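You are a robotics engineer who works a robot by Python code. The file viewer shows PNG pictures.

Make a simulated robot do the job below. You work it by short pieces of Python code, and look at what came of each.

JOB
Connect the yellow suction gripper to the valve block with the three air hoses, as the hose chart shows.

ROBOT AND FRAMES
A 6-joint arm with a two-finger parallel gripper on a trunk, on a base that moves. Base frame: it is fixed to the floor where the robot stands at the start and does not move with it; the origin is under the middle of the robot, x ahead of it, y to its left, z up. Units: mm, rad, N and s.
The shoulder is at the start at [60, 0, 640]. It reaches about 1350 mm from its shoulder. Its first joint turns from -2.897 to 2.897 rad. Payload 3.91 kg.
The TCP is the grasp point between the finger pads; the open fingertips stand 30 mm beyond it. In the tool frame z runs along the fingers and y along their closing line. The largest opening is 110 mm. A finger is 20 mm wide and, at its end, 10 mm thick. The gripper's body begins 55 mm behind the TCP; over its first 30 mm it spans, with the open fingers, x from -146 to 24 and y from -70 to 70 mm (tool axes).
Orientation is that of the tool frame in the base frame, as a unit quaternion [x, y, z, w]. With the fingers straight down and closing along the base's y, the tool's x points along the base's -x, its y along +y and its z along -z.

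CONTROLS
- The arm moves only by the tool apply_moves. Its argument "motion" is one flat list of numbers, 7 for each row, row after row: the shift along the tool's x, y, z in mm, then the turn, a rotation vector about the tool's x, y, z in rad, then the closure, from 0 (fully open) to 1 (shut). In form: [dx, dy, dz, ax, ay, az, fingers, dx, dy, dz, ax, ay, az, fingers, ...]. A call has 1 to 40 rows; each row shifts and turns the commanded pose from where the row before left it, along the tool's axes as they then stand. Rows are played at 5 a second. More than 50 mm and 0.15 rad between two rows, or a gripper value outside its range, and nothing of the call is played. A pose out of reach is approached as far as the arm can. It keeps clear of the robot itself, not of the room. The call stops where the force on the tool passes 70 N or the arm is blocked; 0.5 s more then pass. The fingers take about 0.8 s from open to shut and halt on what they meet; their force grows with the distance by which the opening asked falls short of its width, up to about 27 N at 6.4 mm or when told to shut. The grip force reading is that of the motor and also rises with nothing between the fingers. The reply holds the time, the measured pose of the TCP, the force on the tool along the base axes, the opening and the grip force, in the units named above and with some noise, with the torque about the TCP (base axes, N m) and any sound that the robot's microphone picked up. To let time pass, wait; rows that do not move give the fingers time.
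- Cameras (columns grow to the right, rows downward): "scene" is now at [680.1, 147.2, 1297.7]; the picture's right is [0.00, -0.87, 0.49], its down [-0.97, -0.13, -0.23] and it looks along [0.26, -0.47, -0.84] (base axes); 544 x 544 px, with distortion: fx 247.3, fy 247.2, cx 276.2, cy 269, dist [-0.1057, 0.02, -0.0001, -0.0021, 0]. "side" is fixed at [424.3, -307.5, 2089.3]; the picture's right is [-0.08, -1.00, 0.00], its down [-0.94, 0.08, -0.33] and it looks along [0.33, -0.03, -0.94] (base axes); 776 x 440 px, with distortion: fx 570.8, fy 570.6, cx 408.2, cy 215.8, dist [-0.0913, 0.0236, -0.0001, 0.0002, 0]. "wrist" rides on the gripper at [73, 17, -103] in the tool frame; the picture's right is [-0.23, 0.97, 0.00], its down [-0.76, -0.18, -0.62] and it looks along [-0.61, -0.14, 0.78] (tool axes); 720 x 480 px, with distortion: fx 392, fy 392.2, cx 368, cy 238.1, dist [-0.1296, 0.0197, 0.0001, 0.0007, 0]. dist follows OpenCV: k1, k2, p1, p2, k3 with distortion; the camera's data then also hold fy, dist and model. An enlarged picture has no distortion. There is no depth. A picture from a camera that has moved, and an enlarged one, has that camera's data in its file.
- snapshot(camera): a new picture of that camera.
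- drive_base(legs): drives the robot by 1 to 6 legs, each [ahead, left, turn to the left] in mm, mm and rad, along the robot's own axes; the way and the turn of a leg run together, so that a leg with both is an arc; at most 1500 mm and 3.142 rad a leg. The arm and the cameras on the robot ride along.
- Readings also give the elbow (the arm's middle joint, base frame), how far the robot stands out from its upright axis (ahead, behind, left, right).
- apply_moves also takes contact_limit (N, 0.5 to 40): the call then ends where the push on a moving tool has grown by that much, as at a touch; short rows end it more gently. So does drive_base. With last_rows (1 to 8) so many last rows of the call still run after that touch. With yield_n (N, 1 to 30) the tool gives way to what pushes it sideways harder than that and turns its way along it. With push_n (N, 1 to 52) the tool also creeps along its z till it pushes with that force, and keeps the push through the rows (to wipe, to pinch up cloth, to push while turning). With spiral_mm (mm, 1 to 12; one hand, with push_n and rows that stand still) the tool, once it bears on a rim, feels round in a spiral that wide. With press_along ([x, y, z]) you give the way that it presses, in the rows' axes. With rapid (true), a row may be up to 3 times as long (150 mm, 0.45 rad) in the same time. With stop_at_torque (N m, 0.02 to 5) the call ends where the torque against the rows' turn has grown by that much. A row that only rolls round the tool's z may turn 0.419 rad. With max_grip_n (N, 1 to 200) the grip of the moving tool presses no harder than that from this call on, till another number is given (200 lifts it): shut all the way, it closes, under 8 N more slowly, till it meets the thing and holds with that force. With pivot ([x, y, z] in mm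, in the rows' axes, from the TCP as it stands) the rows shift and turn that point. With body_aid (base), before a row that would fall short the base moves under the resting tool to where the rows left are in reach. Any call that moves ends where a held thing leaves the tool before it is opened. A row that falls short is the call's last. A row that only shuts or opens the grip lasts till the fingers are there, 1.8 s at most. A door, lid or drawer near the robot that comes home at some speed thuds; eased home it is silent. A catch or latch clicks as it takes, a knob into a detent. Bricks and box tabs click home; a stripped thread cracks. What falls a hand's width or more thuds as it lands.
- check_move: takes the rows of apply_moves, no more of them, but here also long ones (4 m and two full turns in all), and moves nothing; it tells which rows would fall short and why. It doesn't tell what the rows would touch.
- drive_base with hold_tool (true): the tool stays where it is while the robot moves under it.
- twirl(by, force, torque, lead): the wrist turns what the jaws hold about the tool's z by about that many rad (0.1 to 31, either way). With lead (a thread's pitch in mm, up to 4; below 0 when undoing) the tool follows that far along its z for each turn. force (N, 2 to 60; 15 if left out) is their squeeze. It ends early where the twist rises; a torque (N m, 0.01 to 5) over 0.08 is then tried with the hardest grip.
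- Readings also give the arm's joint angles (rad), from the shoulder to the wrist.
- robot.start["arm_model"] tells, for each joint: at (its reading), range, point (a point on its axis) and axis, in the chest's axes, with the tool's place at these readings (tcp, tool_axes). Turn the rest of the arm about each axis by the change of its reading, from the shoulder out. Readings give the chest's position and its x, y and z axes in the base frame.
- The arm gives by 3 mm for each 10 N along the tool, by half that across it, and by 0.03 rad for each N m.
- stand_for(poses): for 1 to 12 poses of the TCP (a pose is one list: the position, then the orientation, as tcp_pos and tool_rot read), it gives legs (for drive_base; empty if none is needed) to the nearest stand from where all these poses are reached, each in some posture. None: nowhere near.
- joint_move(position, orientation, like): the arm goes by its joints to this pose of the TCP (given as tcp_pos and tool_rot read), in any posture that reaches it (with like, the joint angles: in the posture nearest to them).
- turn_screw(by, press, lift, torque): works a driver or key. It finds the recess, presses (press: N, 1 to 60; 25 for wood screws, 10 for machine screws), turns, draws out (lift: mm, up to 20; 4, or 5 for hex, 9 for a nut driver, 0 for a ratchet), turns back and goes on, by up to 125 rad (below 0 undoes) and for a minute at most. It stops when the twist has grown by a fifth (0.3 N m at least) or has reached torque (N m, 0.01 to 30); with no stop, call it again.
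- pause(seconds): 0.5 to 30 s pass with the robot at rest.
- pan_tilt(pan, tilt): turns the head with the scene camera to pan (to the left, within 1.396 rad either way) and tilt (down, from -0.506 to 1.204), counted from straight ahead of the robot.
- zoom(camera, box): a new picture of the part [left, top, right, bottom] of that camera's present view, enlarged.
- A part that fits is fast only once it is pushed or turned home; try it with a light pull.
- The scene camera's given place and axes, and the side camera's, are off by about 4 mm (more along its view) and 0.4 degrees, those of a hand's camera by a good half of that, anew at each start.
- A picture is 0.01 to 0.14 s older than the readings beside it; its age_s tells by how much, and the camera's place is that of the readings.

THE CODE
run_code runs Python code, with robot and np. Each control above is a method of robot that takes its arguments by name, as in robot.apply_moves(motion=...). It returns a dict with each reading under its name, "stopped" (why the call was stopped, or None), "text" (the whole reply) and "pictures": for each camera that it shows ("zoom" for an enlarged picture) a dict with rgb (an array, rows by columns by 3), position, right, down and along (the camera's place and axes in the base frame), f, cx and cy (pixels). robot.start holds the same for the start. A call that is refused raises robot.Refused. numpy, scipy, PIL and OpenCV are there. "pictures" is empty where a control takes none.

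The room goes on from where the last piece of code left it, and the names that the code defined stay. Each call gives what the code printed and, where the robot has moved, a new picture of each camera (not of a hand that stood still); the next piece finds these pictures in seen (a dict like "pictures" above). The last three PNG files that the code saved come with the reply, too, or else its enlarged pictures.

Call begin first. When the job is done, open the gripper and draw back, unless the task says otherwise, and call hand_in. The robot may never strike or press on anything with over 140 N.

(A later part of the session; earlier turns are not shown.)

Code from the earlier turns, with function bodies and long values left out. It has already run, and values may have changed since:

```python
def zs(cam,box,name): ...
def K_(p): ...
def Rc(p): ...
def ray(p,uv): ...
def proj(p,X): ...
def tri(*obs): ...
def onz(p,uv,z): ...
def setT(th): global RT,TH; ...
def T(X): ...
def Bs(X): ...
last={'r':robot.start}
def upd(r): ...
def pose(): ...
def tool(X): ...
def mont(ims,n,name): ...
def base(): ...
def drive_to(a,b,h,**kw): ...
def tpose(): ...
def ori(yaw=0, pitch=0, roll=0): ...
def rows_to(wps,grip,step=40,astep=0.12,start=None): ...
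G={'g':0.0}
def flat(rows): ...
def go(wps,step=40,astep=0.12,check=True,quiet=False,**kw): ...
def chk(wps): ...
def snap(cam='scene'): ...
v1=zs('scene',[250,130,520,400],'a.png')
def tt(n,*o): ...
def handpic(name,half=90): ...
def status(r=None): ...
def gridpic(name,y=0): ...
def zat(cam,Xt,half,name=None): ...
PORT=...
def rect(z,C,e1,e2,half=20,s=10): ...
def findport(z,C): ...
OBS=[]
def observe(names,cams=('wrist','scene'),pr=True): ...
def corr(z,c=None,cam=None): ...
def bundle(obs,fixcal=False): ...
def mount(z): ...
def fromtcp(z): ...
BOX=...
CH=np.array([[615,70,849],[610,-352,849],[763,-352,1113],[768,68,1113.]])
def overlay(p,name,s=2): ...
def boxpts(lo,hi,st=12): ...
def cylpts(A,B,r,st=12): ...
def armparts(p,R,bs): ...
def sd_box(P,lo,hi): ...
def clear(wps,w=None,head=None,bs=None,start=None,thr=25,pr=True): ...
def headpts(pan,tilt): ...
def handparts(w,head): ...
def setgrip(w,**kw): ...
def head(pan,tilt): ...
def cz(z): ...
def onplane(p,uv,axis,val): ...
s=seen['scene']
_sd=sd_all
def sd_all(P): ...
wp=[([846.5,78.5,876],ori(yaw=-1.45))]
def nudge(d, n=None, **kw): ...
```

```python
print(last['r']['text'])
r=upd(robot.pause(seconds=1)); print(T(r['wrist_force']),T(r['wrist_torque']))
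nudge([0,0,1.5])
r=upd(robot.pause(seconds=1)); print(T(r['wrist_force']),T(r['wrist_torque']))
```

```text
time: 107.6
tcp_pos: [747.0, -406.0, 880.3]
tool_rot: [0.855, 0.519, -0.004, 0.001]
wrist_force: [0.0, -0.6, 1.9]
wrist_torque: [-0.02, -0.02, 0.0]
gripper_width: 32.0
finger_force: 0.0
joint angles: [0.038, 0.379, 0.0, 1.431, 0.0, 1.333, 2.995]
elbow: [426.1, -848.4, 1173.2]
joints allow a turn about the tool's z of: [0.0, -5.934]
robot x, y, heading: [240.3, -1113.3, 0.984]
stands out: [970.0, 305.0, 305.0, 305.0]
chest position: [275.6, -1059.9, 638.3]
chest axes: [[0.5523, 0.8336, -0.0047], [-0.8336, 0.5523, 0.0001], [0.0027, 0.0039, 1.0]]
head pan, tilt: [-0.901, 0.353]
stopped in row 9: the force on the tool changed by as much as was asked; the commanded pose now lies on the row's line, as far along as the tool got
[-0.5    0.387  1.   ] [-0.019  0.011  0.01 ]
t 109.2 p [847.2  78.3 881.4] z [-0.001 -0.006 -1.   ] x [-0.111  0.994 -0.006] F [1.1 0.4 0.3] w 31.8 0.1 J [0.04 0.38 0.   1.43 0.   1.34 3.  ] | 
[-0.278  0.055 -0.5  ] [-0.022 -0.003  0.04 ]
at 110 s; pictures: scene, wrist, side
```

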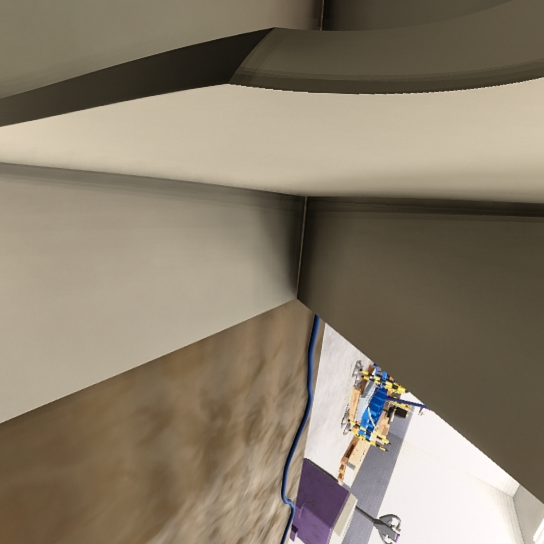

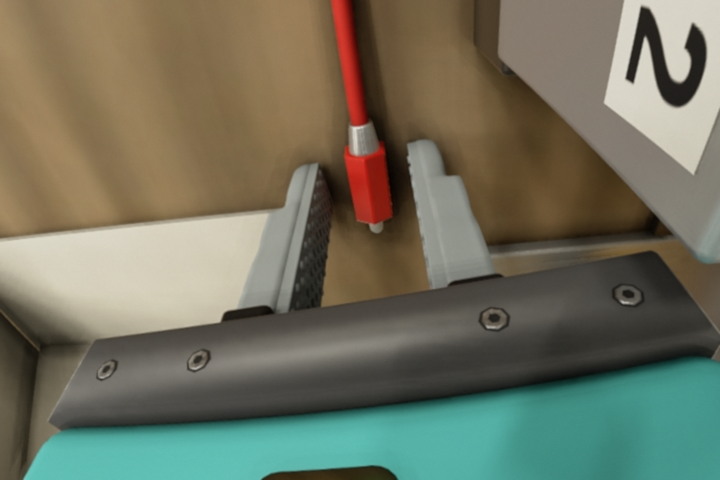

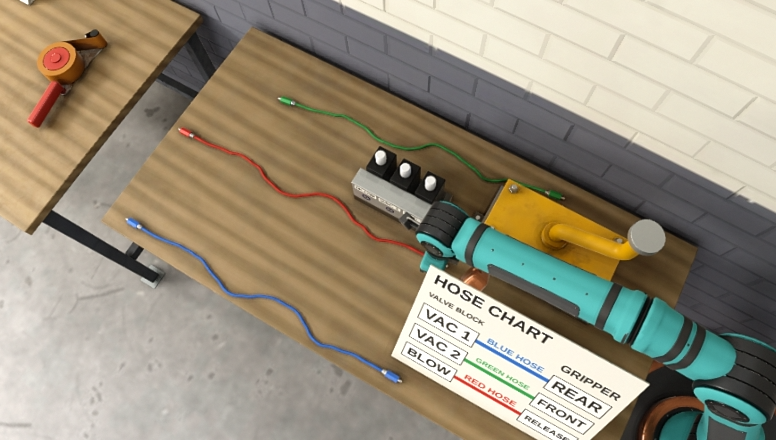

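```python
ZT=850.
setgrip(20); r=setgrip(0); status()
za0=zat('wrist',tpose()[0]+[0,0,-22],70,'a.png')
nudge([0,0,40],n=4)
head(0,0.4)
def inhand(n1='a.png',n2='b.png'):
    p,R=tpose(); c=p+R@[-5,0,23]
    return zat('wrist',c,70,n1),zat('scene',c,75,n2)
print(clear([(tpose()[0]+[0,0,1],None)]) and '')
za,zb=inhand('b.png','c.png')
```

```text
t 111.3 p [846.2  79.1 881.4] z [ 0.    -0.009 -1.   ] x [-0.111  0.994 -0.009] F [ 0.4 -0.4 -0.3] w 14.5 26.7 J [0.04 0.38 0.   1.42 0.   1.34 3.  ] | mean force: [-0.3, -0.22, -0.09]
t 112.8 p [845.5  77.7 921.3] z [ 0.    -0.009 -1.   ] x [-0.111  0.994 -0.009] F [ 0.2 -0.7  0.3] w 14.5 26.9 J [0.04 0.37 0.   1.36 0.   1.41 3.  ] | 
clearance: [('head', 'manif', 12.1, [846, 78, 921]), ('body', 'vb', 19.4, [846, 78, 921])]
at 114 s; pictures: scene, wrist, side, a.png, b.png, c.png
```

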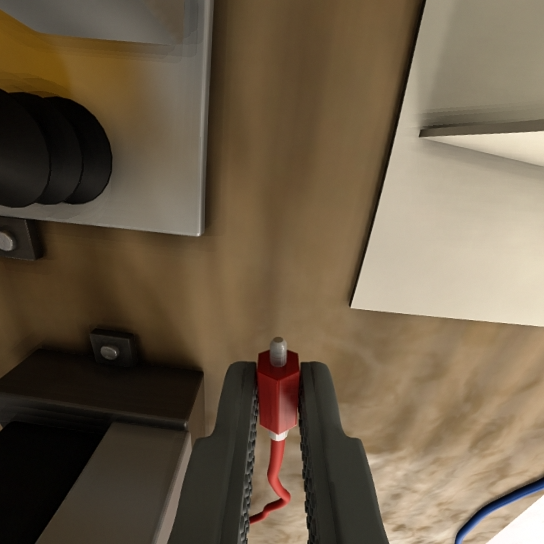

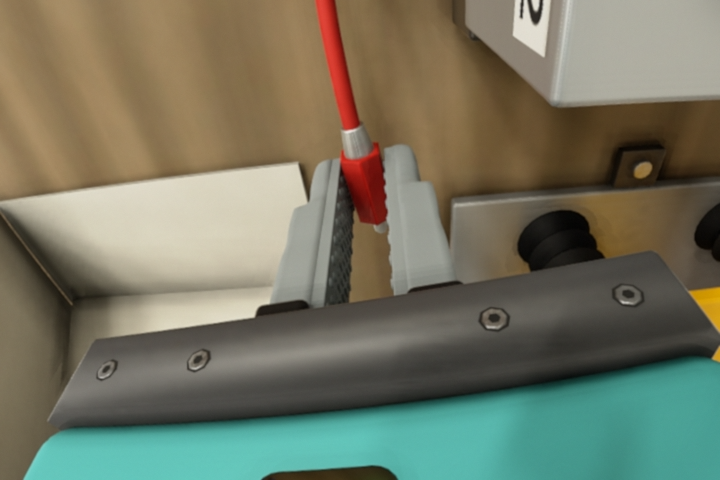

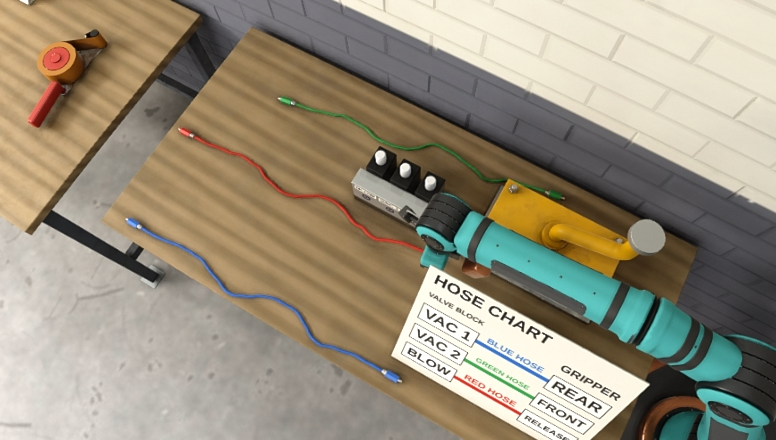

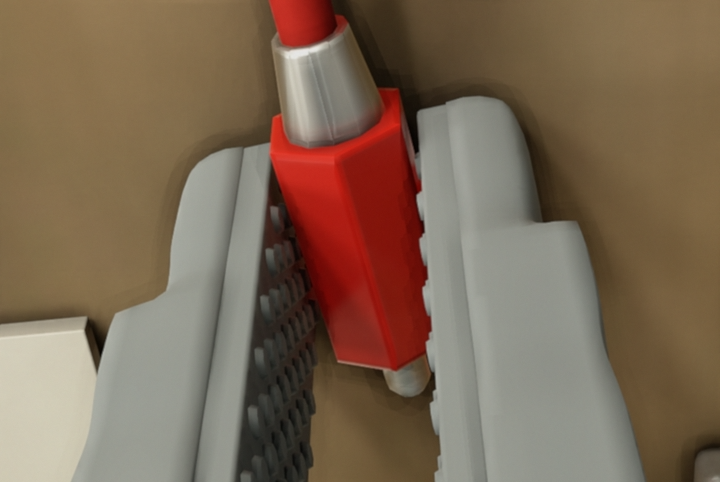

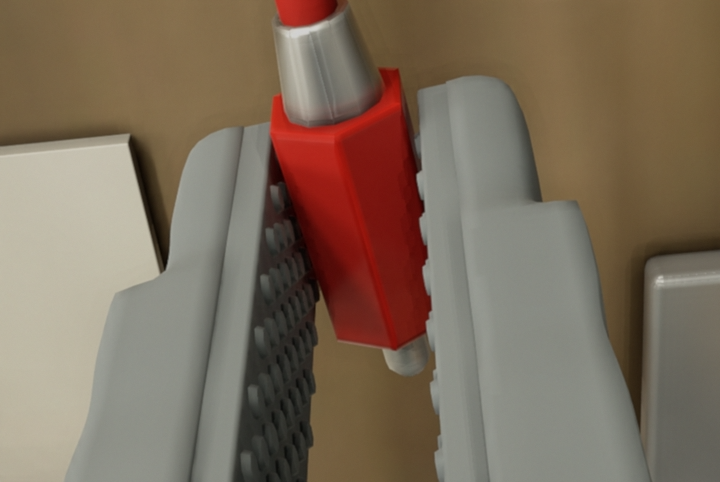

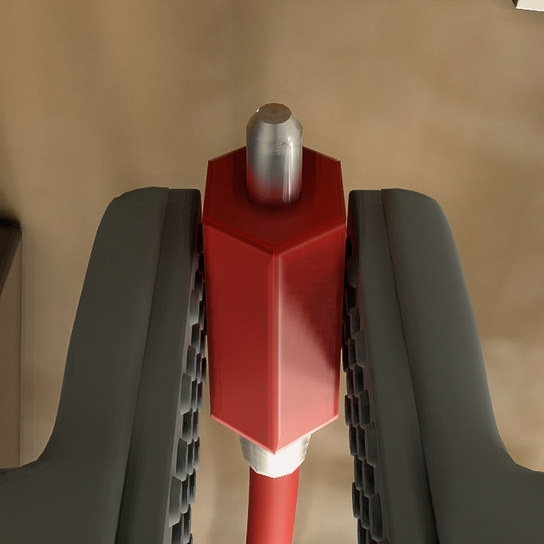

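```python
def ttool(n,a,ua,b,ub):
    X,e=tri((cz(a),ua),(cz(b),ub)); X=(X-a['tcp'])@a['R']; print(n,X.round(1),e.round(1)); return X
rf=ttool('ridge front',za,(394,349),zb,(275,254))
rr=ttool('ridge rear',za,(335,134),zb,(277,451))
s2=ttool('shoulder front -y',za,(337,340),zb,(346,222))
s3=ttool('shoulder rear -y',za,(272,128),zb,(339,414))
def ontool(z,uv,axis,val):
    o,v=ray(cz(z),uv);o=(o-z['tcp'])@z['R'];v=v@z['R'];return o+v*(val-o[axis])/v[axis]
print('finger corners scene',ontool(zb,(199,189),2,30),ontool(zb,(351,190),2,30))
print('finger corners wrist',ontool(za,(272,123),2,30),ontool(za,(419,90),2,30))
print('tip',ontool(zb,(274,111),2,rf[2]+8.1))
```

```text
ridge front [-14.   -0.2  17.1] [0.2 0.2]
ridge rear [13.4 -0.3 17.9] [0.4 0.4]
shoulder front -y [-14.   -6.9  20.8] [0.2 0.2]
shoulder rear -y [13.5 -7.1 21.9] [0.3 0.3]
finger corners scene [-9.549  7.624 30.   ] [-9.438 -8.552 30.   ]
finger corners wrist [10.065 -8.182 30.   ] [10.18   8.422 30.   ]
tip [-23.305  -0.26   25.167]
at 114 s; pictures: none, as the robot has not moved
```

```python
wp=[([846,74,960],ori(yaw=-1.35))]
clear(wp); go(wp,step=15)
head(1.39,0.6)
wp=[([848,0,958],ori(yaw=-1.0)),([850,-60,950],ori(yaw=-0.6)),([852,-100,943],ori(yaw=-0.2)),([852,-118,941],ori(yaw=0,pitch=-0.025))]
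clear(wp);chk(wp)
```

```text
clearance: [('head', 'manif', 12.1, [846, 78, 921]), ('body', 'vb', 19.4, [846, 78, 921])]
t 115.6 p [845.3  74.9 960.8] z [ 0.003  0.003 -1.   ] x [-0.224  0.975  0.002] F [ 0.5  0.3 -1.3] w 14.5 26.9 J [ 0.04  0.36  0.    1.32 -0.    1.46  2.88] | 
clearance: [('fing', 'manif', 11.2, [849, -36, 953]), ('wcam', 'chart', 13.1, [852, -112, 942]), ('body', 'chart', 23.9, [846, 60, 960]), ('body', 'rib-20', 24.8, [847, 15, 959])]
every row is in reach
at 119 s; pictures: scene, wrist, side
```

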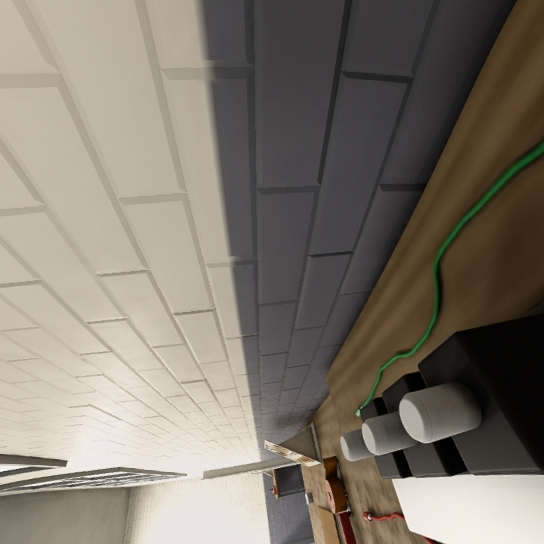

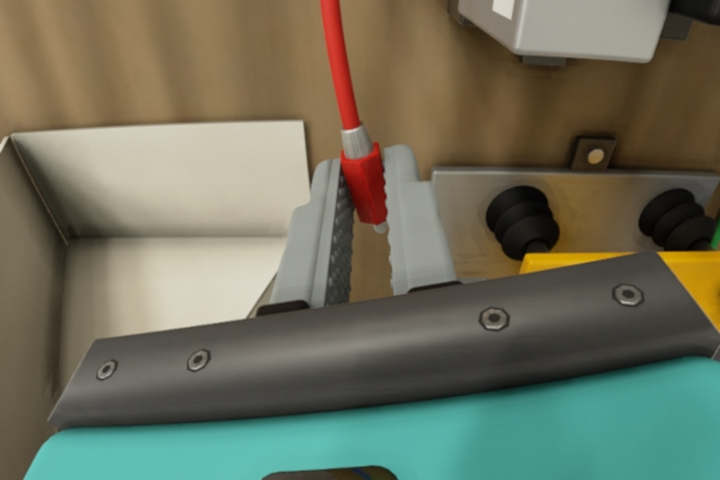

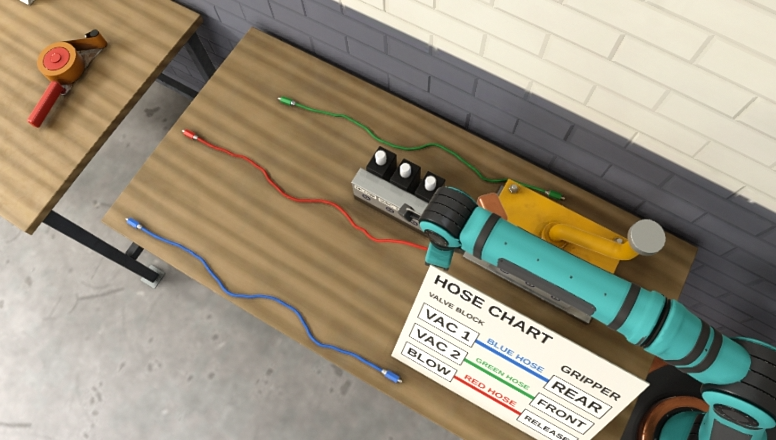

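```python
GP=['FRONT','RELEASE','REAR']; OBS1=OBS; OBS=[]
for w in wp[:3]:
    r=go([w],step=12,astep=0.08,contact_limit=6)
    if r['stopped']: break
    observe(GP,cams=('wrist',))
```

```text
t 122.1 p [849.6   0.8 957.6] z [-0.002 -0.002 -1.   ] x [-0.538  0.843 -0.   ] F [-0.7 -0.1  0.2] w 14.5 26.9 J [0.05 0.22 0.   1.51 0.   1.41 2.53] | 
t 125.6 p [849.7 -62.  948.2] z [ 0.006  0.002 -1.   ] x [-0.828  0.561 -0.004] F [-0.9 -0.8  0.1] w 14.5 26.7 J [ 0.05  0.12  0.    1.65 -0.    1.36  2.12] | 
t 128.2 p [851.7 -99.7 945.2] z [-0.001  0.004 -1.   ] x [-0.979  0.204  0.002] F [ 0.1  0.6 -0.6] w 14.5 27.1 J [0.06 0.06 0.   1.74 0.   1.34 1.72] | 
wrist FRONT [883.  -59.3 915.5] 6.3 21.0
wrist REAR [ 883.  -179.7  914.7] 6.4 21.2
at 130 s; pictures: scene, wrist, side, 235_zoom.png, 237_zoom.png, 239_zoom.png
```

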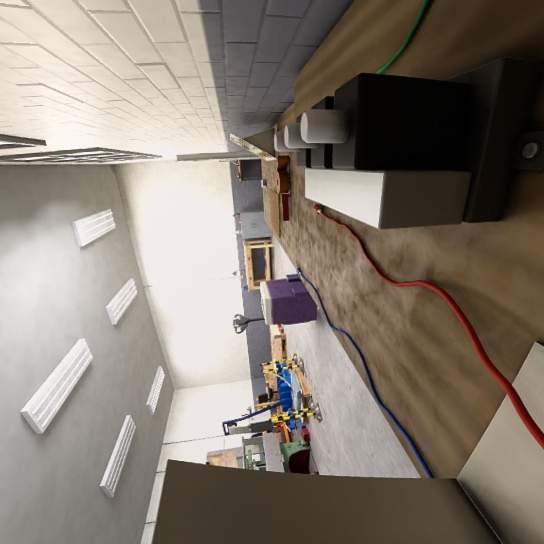

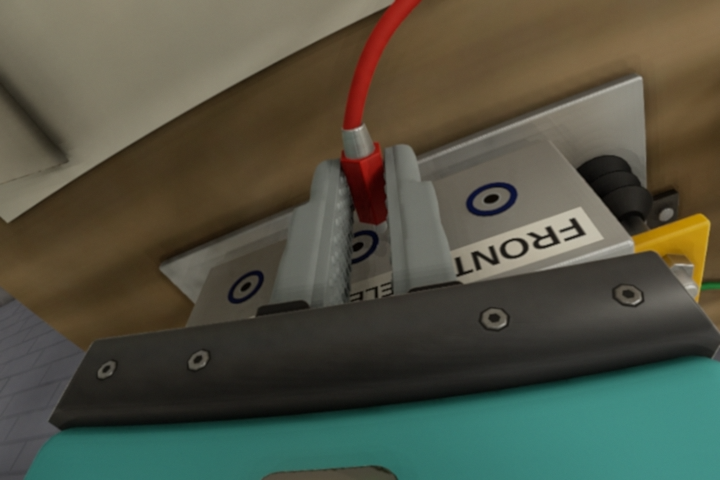

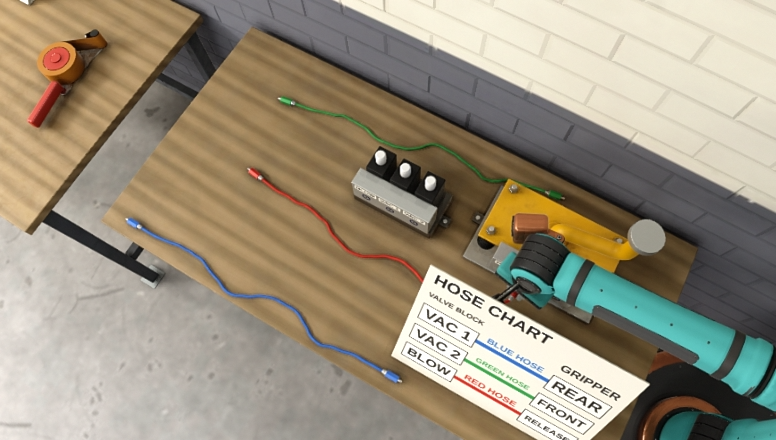

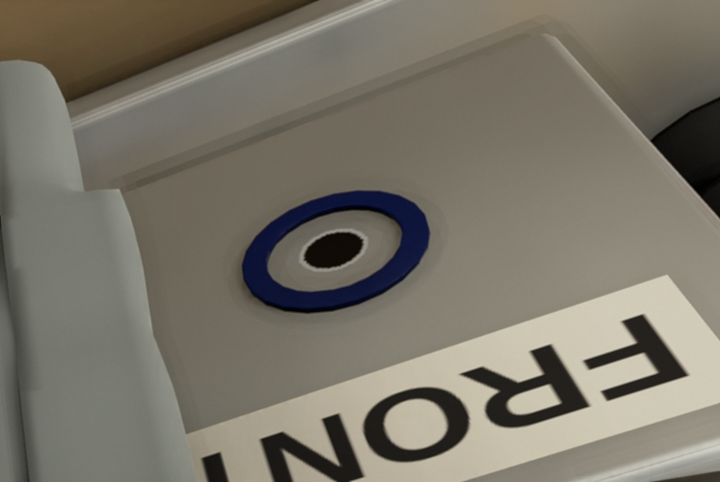

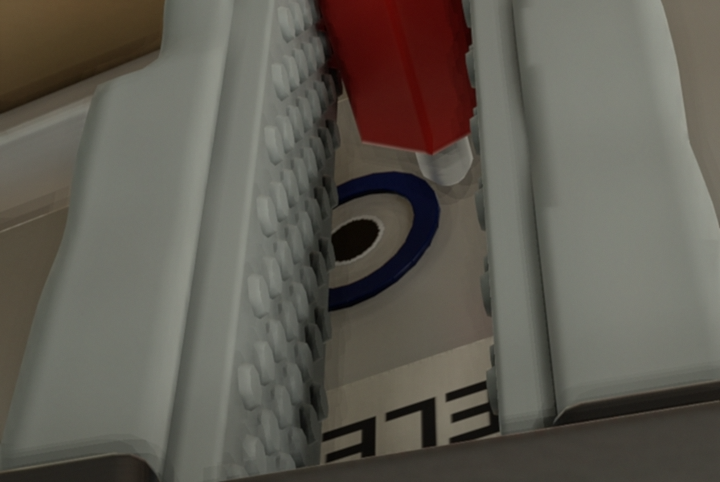

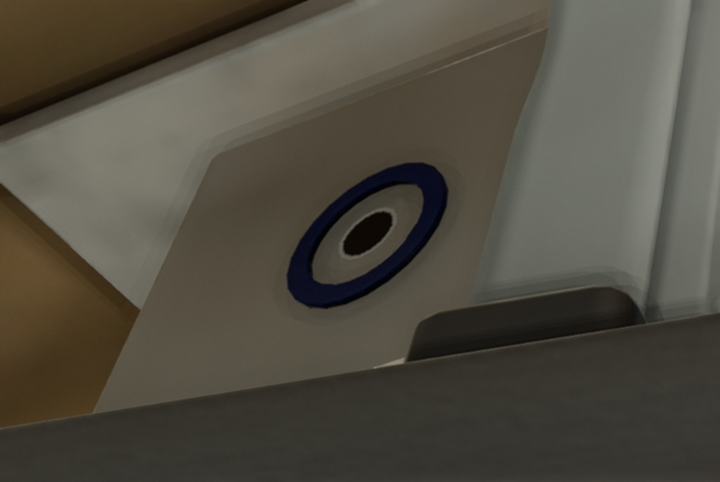

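```python
def port_rays(names):
    upd(robot.pause(seconds=0.5)); out={}
    for n in names:
        z=zat('wrist',PORT[n],60); o=findport(z,PORT[n])
        if o is not None:
            oo,v=ray(cz(z),o[0]); out[n]=(T(oo),T(v))
    return out
def solve2(rs,n1,n2,sp):
    (o,v1),(_,v2)=rs[n1],rs[n2]; k=v1[2]/v2[2]; s=sp/np.linalg.norm(v1-k*v2); P1,P2=o+s*v1,o+s*k*v2
    d=P1-P2; print(n1,P1.round(1),n2,P2.round(1),'normal yaw',round(np.arctan2(-d[0],d[1]),3)); return P1,P2
rs=port_rays(['FRONT','REAR']); solve2(rs,'FRONT','REAR',120)
TIP=np.array([-23.7,-0.2,25.0])
def tip():
    p,R=tpose(); return p+R@TIP
go([([852,-119,941],ori(yaw=0,pitch=-0.02))],step=8,astep=0.06,contact_limit=5)
rs=port_rays(['FRONT','REAR']); P1,P2=solve2(rs,'FRONT','REAR',120); print('port',(P1+P2)/2,'tip',tip())
za=zat('wrist',tip(),45,'a.png')
hp=handpic('b.png',60)
```

```text
FRONT [880.8 -58.9 916.4] REAR [ 880.4 -178.9  916.4] normal yaw -0.004
t 132.8 p [ 852.7 -118.7  940.7] z [-0.018 -0.001 -1.   ] x [-1.    -0.004  0.018] F [ 0.5 -0.4 -1.1] w 14.5 26.7 J [0.07 0.03 0.   1.78 0.02 1.33 1.5 ] | 
FRONT [881.9 -58.6 916. ] REAR [ 881.3 -178.6  916. ] normal yaw -0.005
port [ 881.603 -118.576  915.978] tip [ 875.949 -118.723  915.469]
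at 135 s; pictures: scene, wrist, side, a.png, b.png
```

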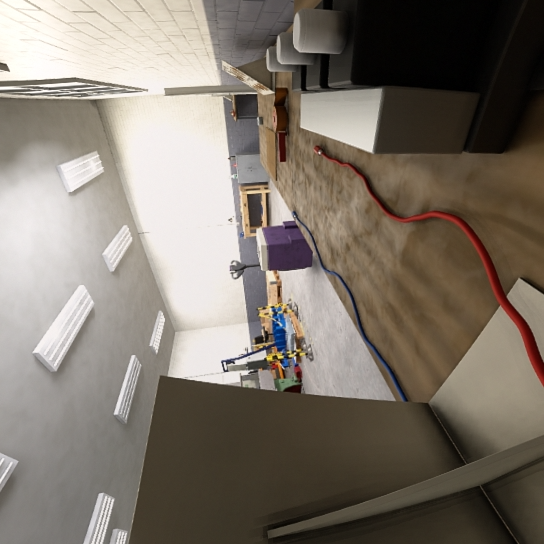

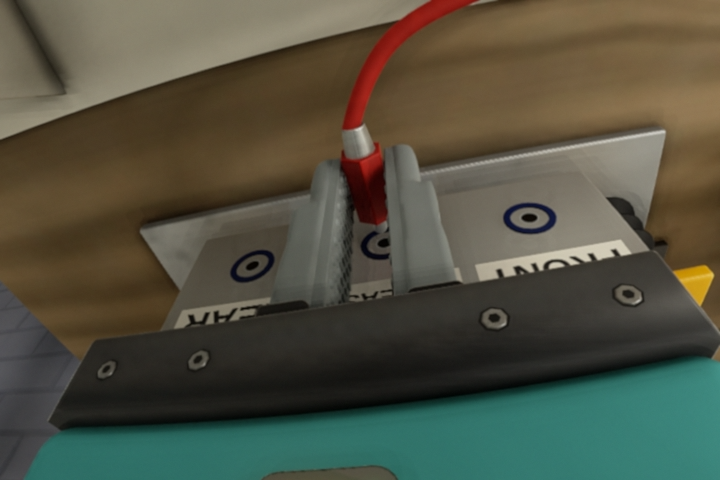

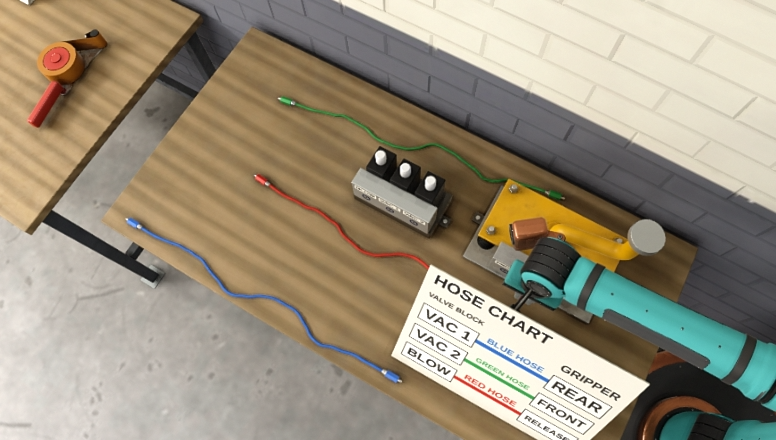

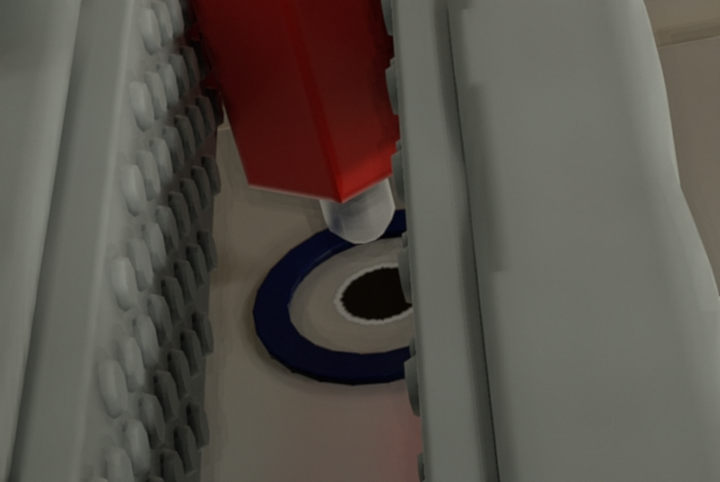

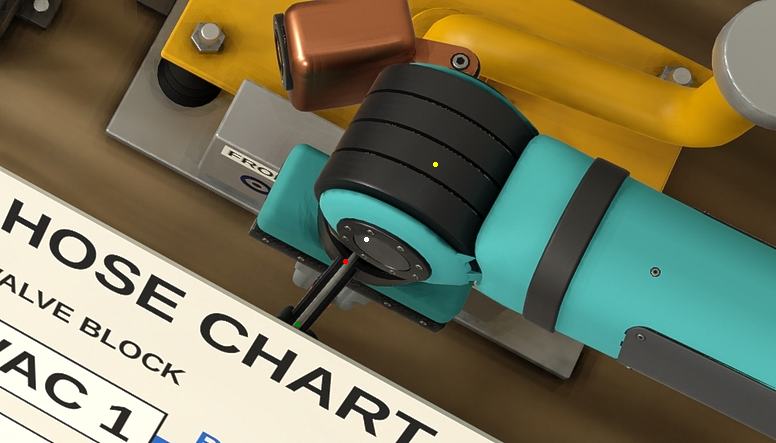

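```python
nudge([3.5,0.1,0.5],n=3,contact_limit=4)
rs=port_rays(['FRONT','REAR']); P1,P2=solve2(rs,'FRONT','REAR',120); e=(P1+P2)/2-tip(); print('err',e)
za=zat('wrist',tip(),45,'a.png')
if np.hypot(e[1],e[2])<0.9:
    r=nudge([8,0,0],n=10,contact_limit=5)
    rs=port_rays(['FRONT','REAR']); P1,P2=solve2(rs,'FRONT','REAR',120); e=(P1+P2)/2-tip(); print('err',e); status()
    za=zat('wrist',tip(),45,'b.png')
```

```text
t 138.9 p [ 857.1 -118.7  939.8] z [-0.018 -0.001 -1.   ] x [-1.    -0.004  0.018] F [ 1.4 -0.4 -1.5] w 14.5 26.6 J [0.07 0.03 0.   1.77 0.02 1.33 1.49] | 
FRONT [882.1 -59.2 914.4] REAR [ 881.4 -179.2  914.4] normal yaw -0.006
err [ 1.408 -0.408 -0.011]
t 143.7 p [ 861.3 -117.9  941.7] z [-0.018 -0.001 -1.   ] x [-1.    -0.004  0.018] F [ 1.  -0.3 -0.9] w 14.5 27.5 J [0.08 0.03 0.   1.77 0.02 1.33 1.48] | stopped in row 10: the force on the tool changed by as much as was asked; the commanded pose now lies on the row's line, as far along as the tool got
FRONT [880.7 -57.9 916.1] REAR [ 880.2 -177.9  916.1] normal yaw -0.005
err [-3.996  0.065 -0.07 ]
t 144.2 p [ 861.3 -117.9  941.7] z [-0.021 -0.    -1.   ] x [-1.    -0.006  0.021] F [1.8 0.7 1.2] w 14.5 27.1 J [0.08 0.03 0.   1.77 0.02 1.33 1.48] | mean force: [0.78, -0.01, -0.21]
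at 144 s; pictures: scene, wrist, side, a.png, b.png
```

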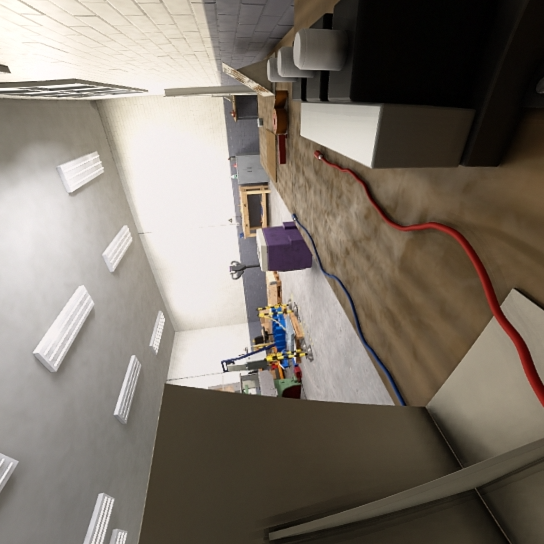

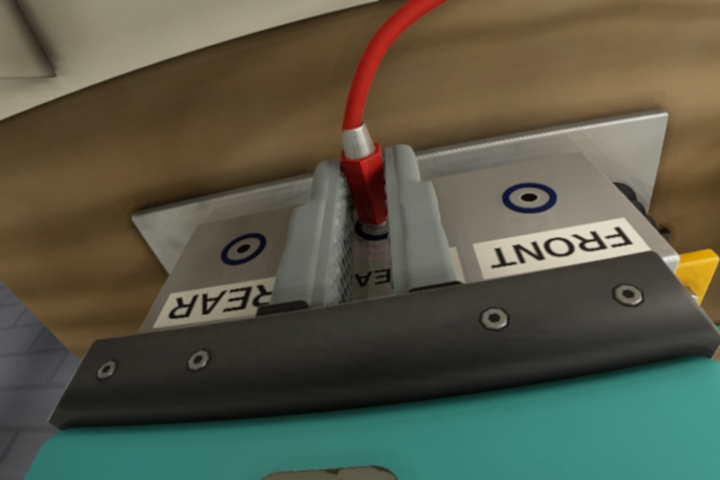

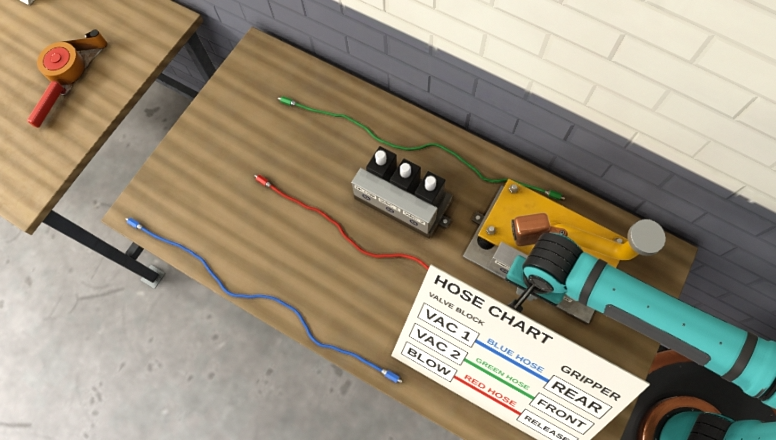

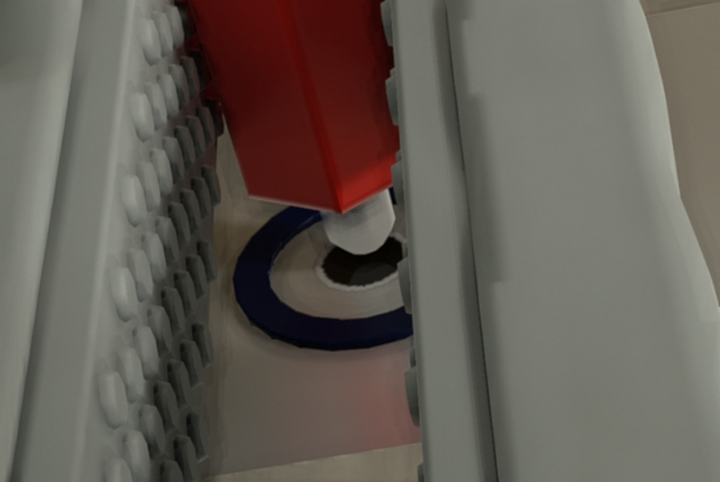

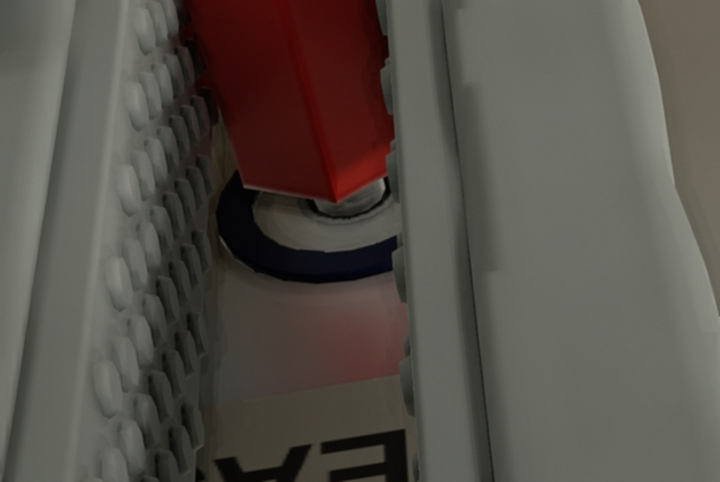

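```python
def depth(n1='FRONT',n2='REAR',sp=120,f=0.5):
    rs=port_rays([n1,n2]); P1,P2=solve2(rs,n1,n2,sp); e=P1+(P2-P1)*f-tip(); print('err',e.round(2),'F',T(last['r']['mean force']).round(1) if 'mean force' in last['r'] else last['r']['text'].split('\n')[-1]); return e
for i in range(3):
    r=nudge([2.2,0,0],n=3,contact_limit=20)
    e=depth()
    if r['stopped']: break
za=zat('wrist',tip()-[8,0,0],60,'a.png')
```

```text
t 145.0 p [ 861.4 -117.9  941.8] z [-0.021 -0.    -1.   ] x [-1.    -0.006  0.021] F [-2.   0.6  1.4] w 14.5 27.0 J [0.08 0.03 0.   1.77 0.02 1.33 1.48] | 
FRONT [880.9 -57.9 916.2] REAR [ 880.3 -177.9  916.2] normal yaw -0.005
err [-4.    0.07 -0.07] F [-3.1  1.   0.4]
t 146.3 p [ 862.8 -120.6  940.4] z [-0.026 -0.004 -1.   ] x [-1.    -0.007  0.026] F [-8.5 -1.9 -0.2] w 14.5 26.8 J [0.09 0.04 0.   1.77 0.03 1.34 1.48] | 
FRONT [881.7 -60.7 914.8] REAR [ 881.1 -180.7  914.8] normal yaw -0.005
err [-4.6   0.02 -0.04] F [-8.5 -2.   0.5]
t 147.8 p [ 863.7 -119.8  940.8] z [-0.029 -0.002 -1.   ] x [-1.    -0.004  0.029] F [-12.3  -2.1  -0.8] w 14.5 26.8 J [0.09 0.04 0.   1.77 0.03 1.34 1.48] | 
FRONT [881.4 -59.9 915.1] REAR [ 880.7 -179.9  915.1] normal yaw -0.006
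err [-5.74  0.02 -0.04] F [-12.9  -2.1   0.4]
at 148 s; pictures: scene, wrist, side, a.png
```

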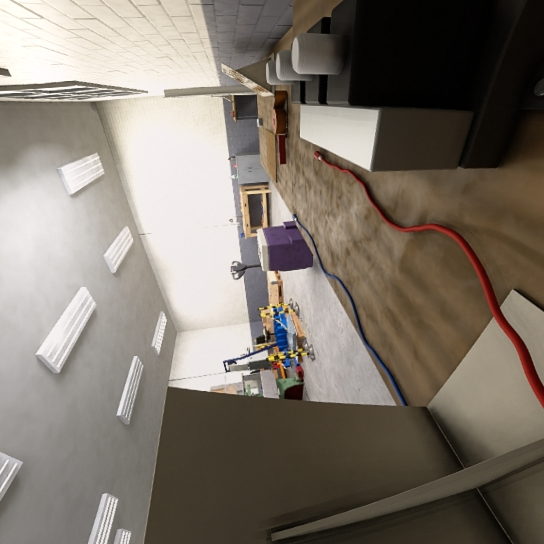

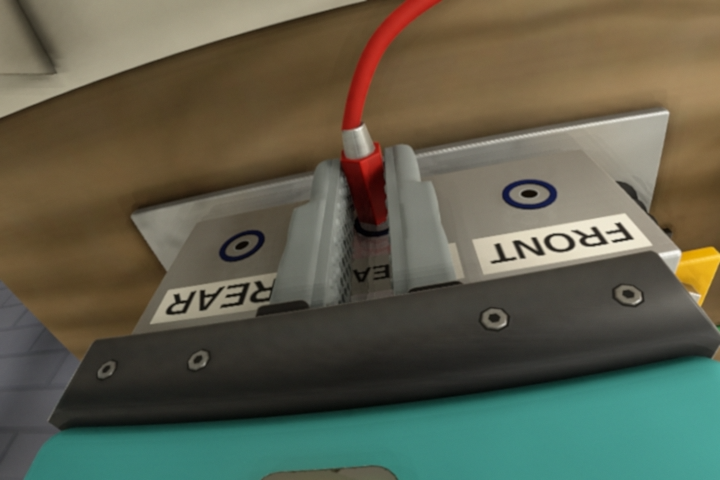

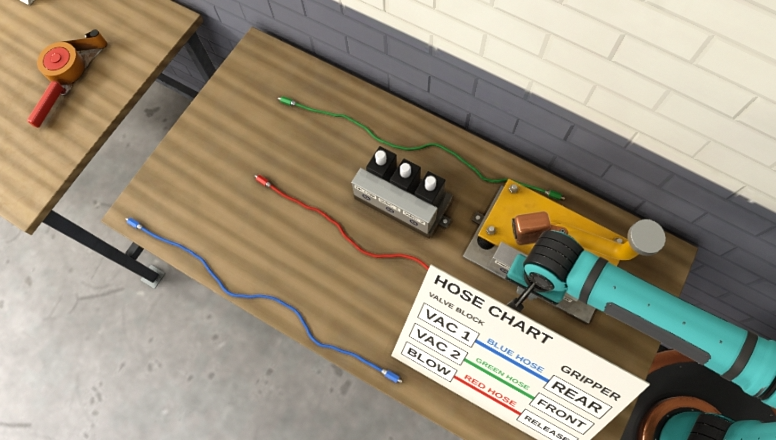

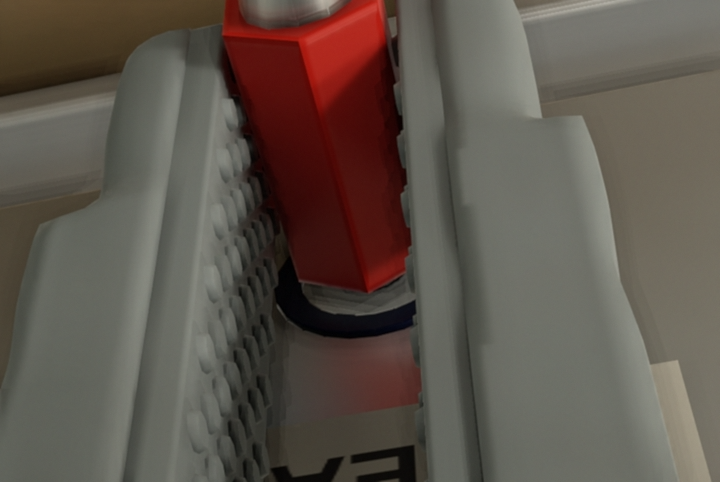

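```python
for i in range(5):
    r=nudge([2,0,0],n=3,contact_limit=15)
    e=depth()
    F=-T(last['r']['mean force'])[0]
    if r['stopped'] or F>27 or e[0]<-9.5: break
za=zat('wrist',tip()-[8,0,0],60,'a.png')
```

```text
t 149.2 p [ 867.2 -118.5  940.6] z [-0.029 -0.002 -1.   ] x [-1.    -0.004  0.029] F [-10.1  -1.1  -0.1] w 14.5 27.0 J [0.09 0.04 0.   1.77 0.03 1.34 1.47] | heard: snap
FRONT [881.7 -58.5 915. ] REAR [ 881.2 -178.5  915. ] normal yaw -0.004
err [-8.89  0.04  0.04] F [-9.6 -1.4 -0. ]
t 150.4 p [ 867.8 -118.8  940.3] z [-0.027 -0.    -1.   ] x [-1.    -0.007  0.027] F [-13.5  -1.   -0.3] w 14.5 26.8 J [0.1  0.04 0.   1.77 0.03 1.34 1.47] | 
FRONT [881.5 -58.9 914.7] REAR [ 880.9 -178.9  914.7] normal yaw -0.005
err [-9.59  0.07  0.06] F [-14.2  -1.5  -0.2]
at 151 s; pictures: scene, wrist, side, a.png
```

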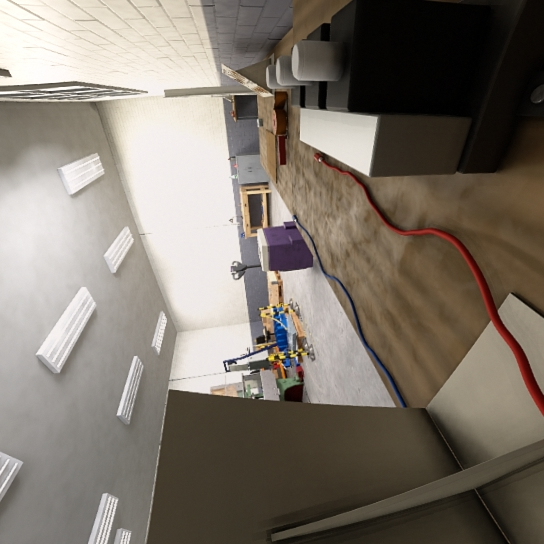

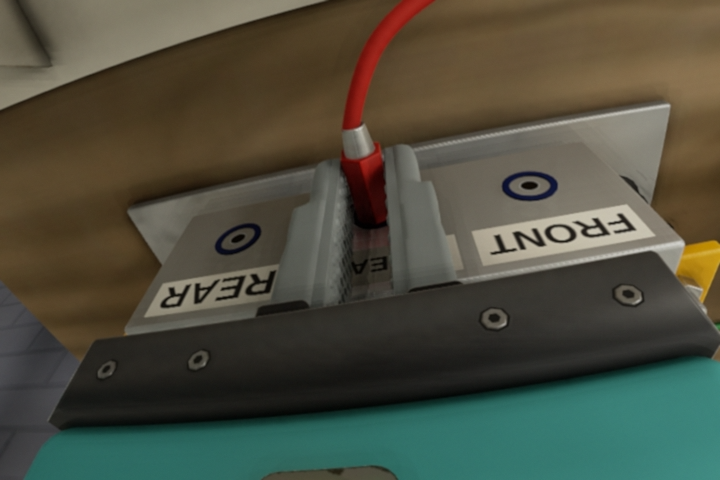

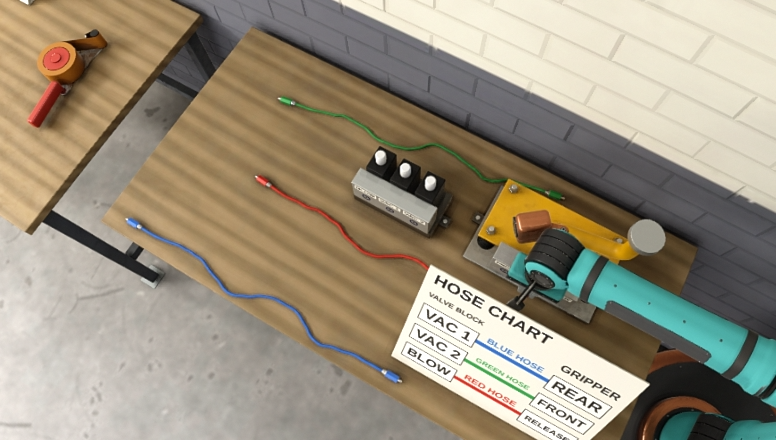

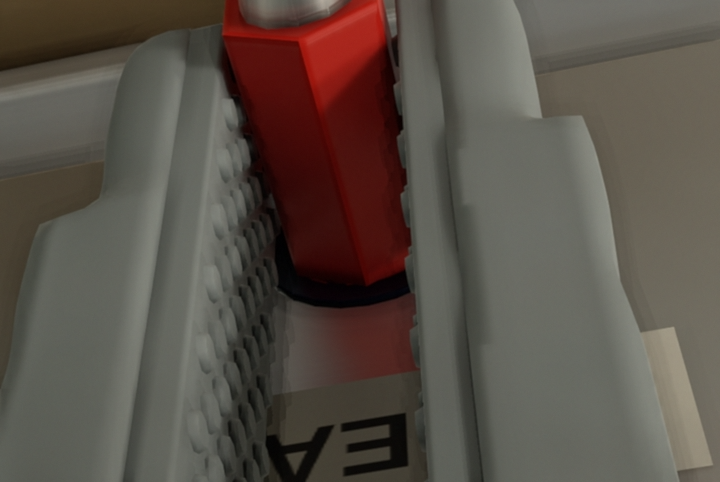

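```python
r=nudge([2,0,0],n=3,contact_limit=12); e=depth()
r=nudge([-5,0,0],n=3); e=depth()
for i in range(4):
    r=nudge([-1.2,0,0],n=2); e=depth()
    if T(last['r']['mean force'])[0]>4.5: break
```

```text
t 151.7 p [ 867.9 -118.9  940.4] z [-0.03  -0.003 -1.   ] x [-1.    -0.007  0.03 ] F [-20.4  -0.2  -1.2] w 14.5 26.9 J [0.1  0.04 0.   1.77 0.04 1.34 1.46] | 
FRONT [881.4 -59.1 914.8] REAR [ 881.  -179.1  914.8] normal yaw -0.003
err [-9.67 -0.01  0.16] F [-21.4  -0.    0. ]
t 153.2 p [ 867.9 -118.9  940.3] z [-0.023 -0.001 -1.   ] x [-1.    -0.007  0.023] F [-8.5  0.9 -0.5] w 14.5 27.3 J [0.09 0.04 0.   1.77 0.03 1.34 1.47] | 
FRONT [881.5 -58.9 914.7] REAR [ 881.  -178.9  914.7] normal yaw -0.004
err [-9.66  0.06  0.04] F [-6.8  1.6  0.4]
t 154.3 p [ 867.7 -118.9  940.2] z [-0.021 -0.    -1.   ] x [-1.    -0.007  0.021] F [-2.   1.  -0.2] w 14.5 27.3 J [0.09 0.03 0.   1.77 0.02 1.33 1.47] | 
FRONT [881.3 -58.9 914.8] REAR [ 881.  -178.9  914.8] normal yaw -0.002
err [-9.66  0.04  0.06] F [-1.2  0.5  0.4]
t 155.3 p [ 867.6 -118.9  940.1] z [-0.019  0.    -1.   ] x [-1.    -0.004  0.019] F [2.7 1.2 0.9] w 14.5 27.4 J [0.09 0.04 0.   1.77 0.02 1.33 1.48] | 
FRONT [881.7 -58.9 914.7] REAR [ 880.6 -178.9  914.7] normal yaw -0.008
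err [-9.65  0.11  0.04] F [2.8 0.3 0.3]
t 156.3 p [ 867.6 -118.9  940.1] z [-0.019  0.    -1.   ] x [-1.    -0.003  0.019] F [ 5.8 -0.3  0.4] w 14.5 26.9 J [0.09 0.04 0.   1.77 0.02 1.33 1.48] | 
FRONT [881.7 -58.9 914.8] REAR [ 880.8 -178.9  914.8] normal yaw -0.007
err [-9.65  0.09  0.04] F [ 6.  -0.5  0.9]
at 157 s; pictures: scene, wrist, side, 332_zoom.png, 336_zoom.png, 338_zoom.png
```

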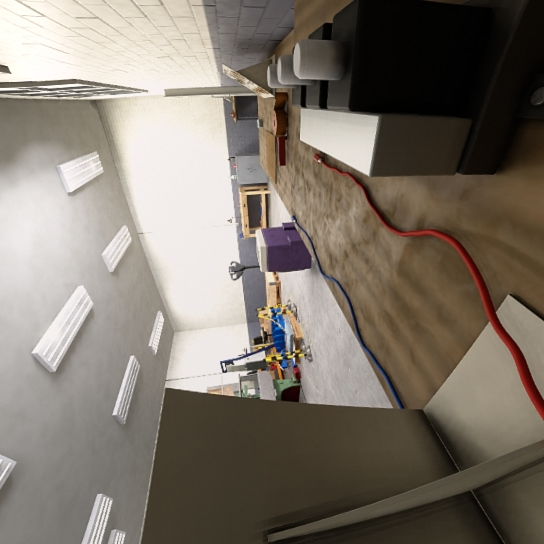

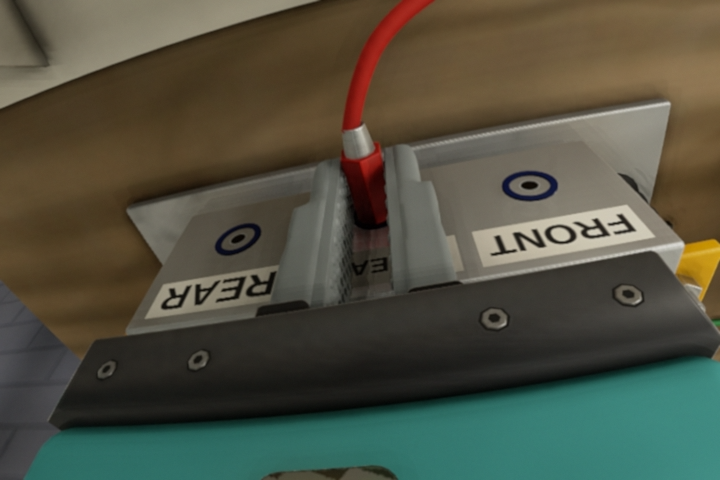

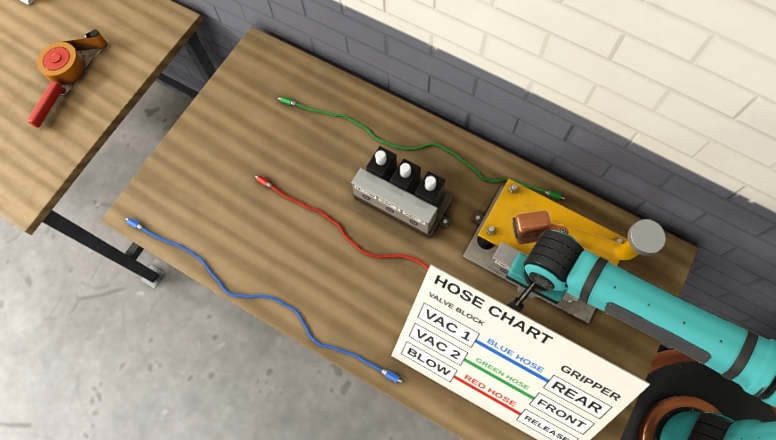

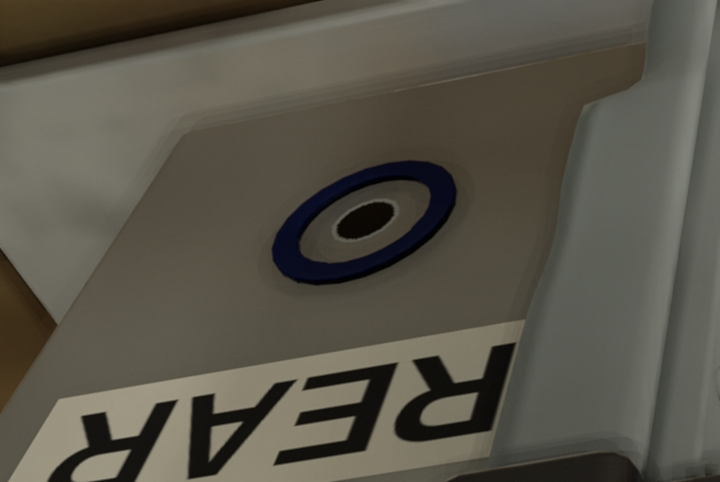

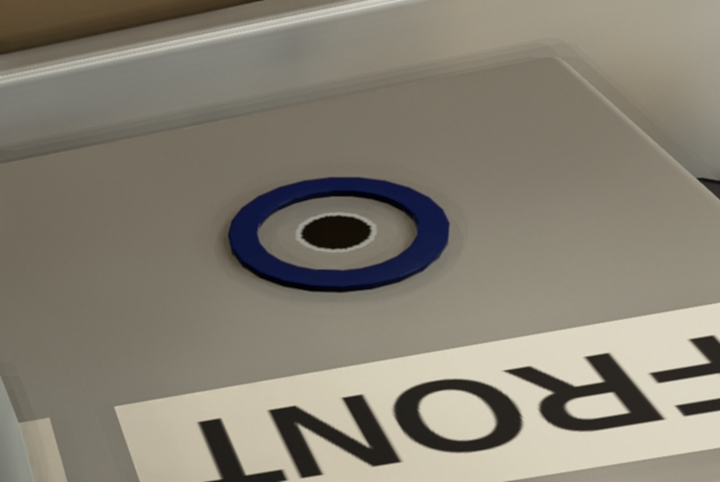

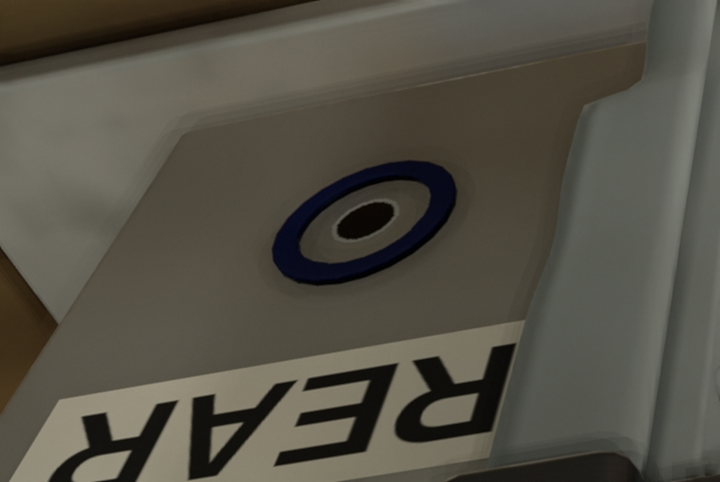

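```python
PORT['FRONT']=np.array([881.5,-58.8,915.3]);PORT['RELEASE']=np.array([881.2,-118.8,915.3]);PORT['REAR']=np.array([880.9,-178.8,915.3])
BOX['manif']=([881,-211,870],[922,-25,958])
nudge([1.6,0,0],n=2); setgrip(24); status()
def exitpath(b): return [([864,b,942],ori(pitch=-0.02)),([864,b,962],ori(pitch=-0.04)),([856,b,975],ori(yaw=-0.45,pitch=-0.04)),([862,b+15,1000],ori(yaw=-0.6,pitch=-0.06)),([885,b+30,1040],ori(yaw=-0.6,pitch=-0.03)),([885,-60,1160],ori(yaw=-0.4)),([850,-200,1280],ori(yaw=0.3))]
wp=exitpath(-119); clear(wp);chk(wp)
```

```text
t 157.3 p [ 867.6 -118.9  940.1] z [-0.016 -0.001 -1.   ] x [-1.    -0.003  0.016] F [4.4 0.9 0.3] w 14.5 27.3 J [0.09 0.04 0.   1.77 0.02 1.33 1.48] | 
t 157.9 p [ 866.8 -118.3  939.1] z [-0.025 -0.001 -1.   ] x [-1.    -0.004  0.025] F [ 0.4 -0.2  0. ] w 23.5 0.1 J [0.09 0.04 0.   1.77 0.02 1.34 1.48] | mean force: [1.34, -0.5, 0.37]
clearance: [('fing', 'manif', 2.8, [867, -118, 939]), ('wcam', 'chart', 11.0, [859, -119, 971])]
every row is in reach
at 158 s; pictures: scene, wrist, side
```

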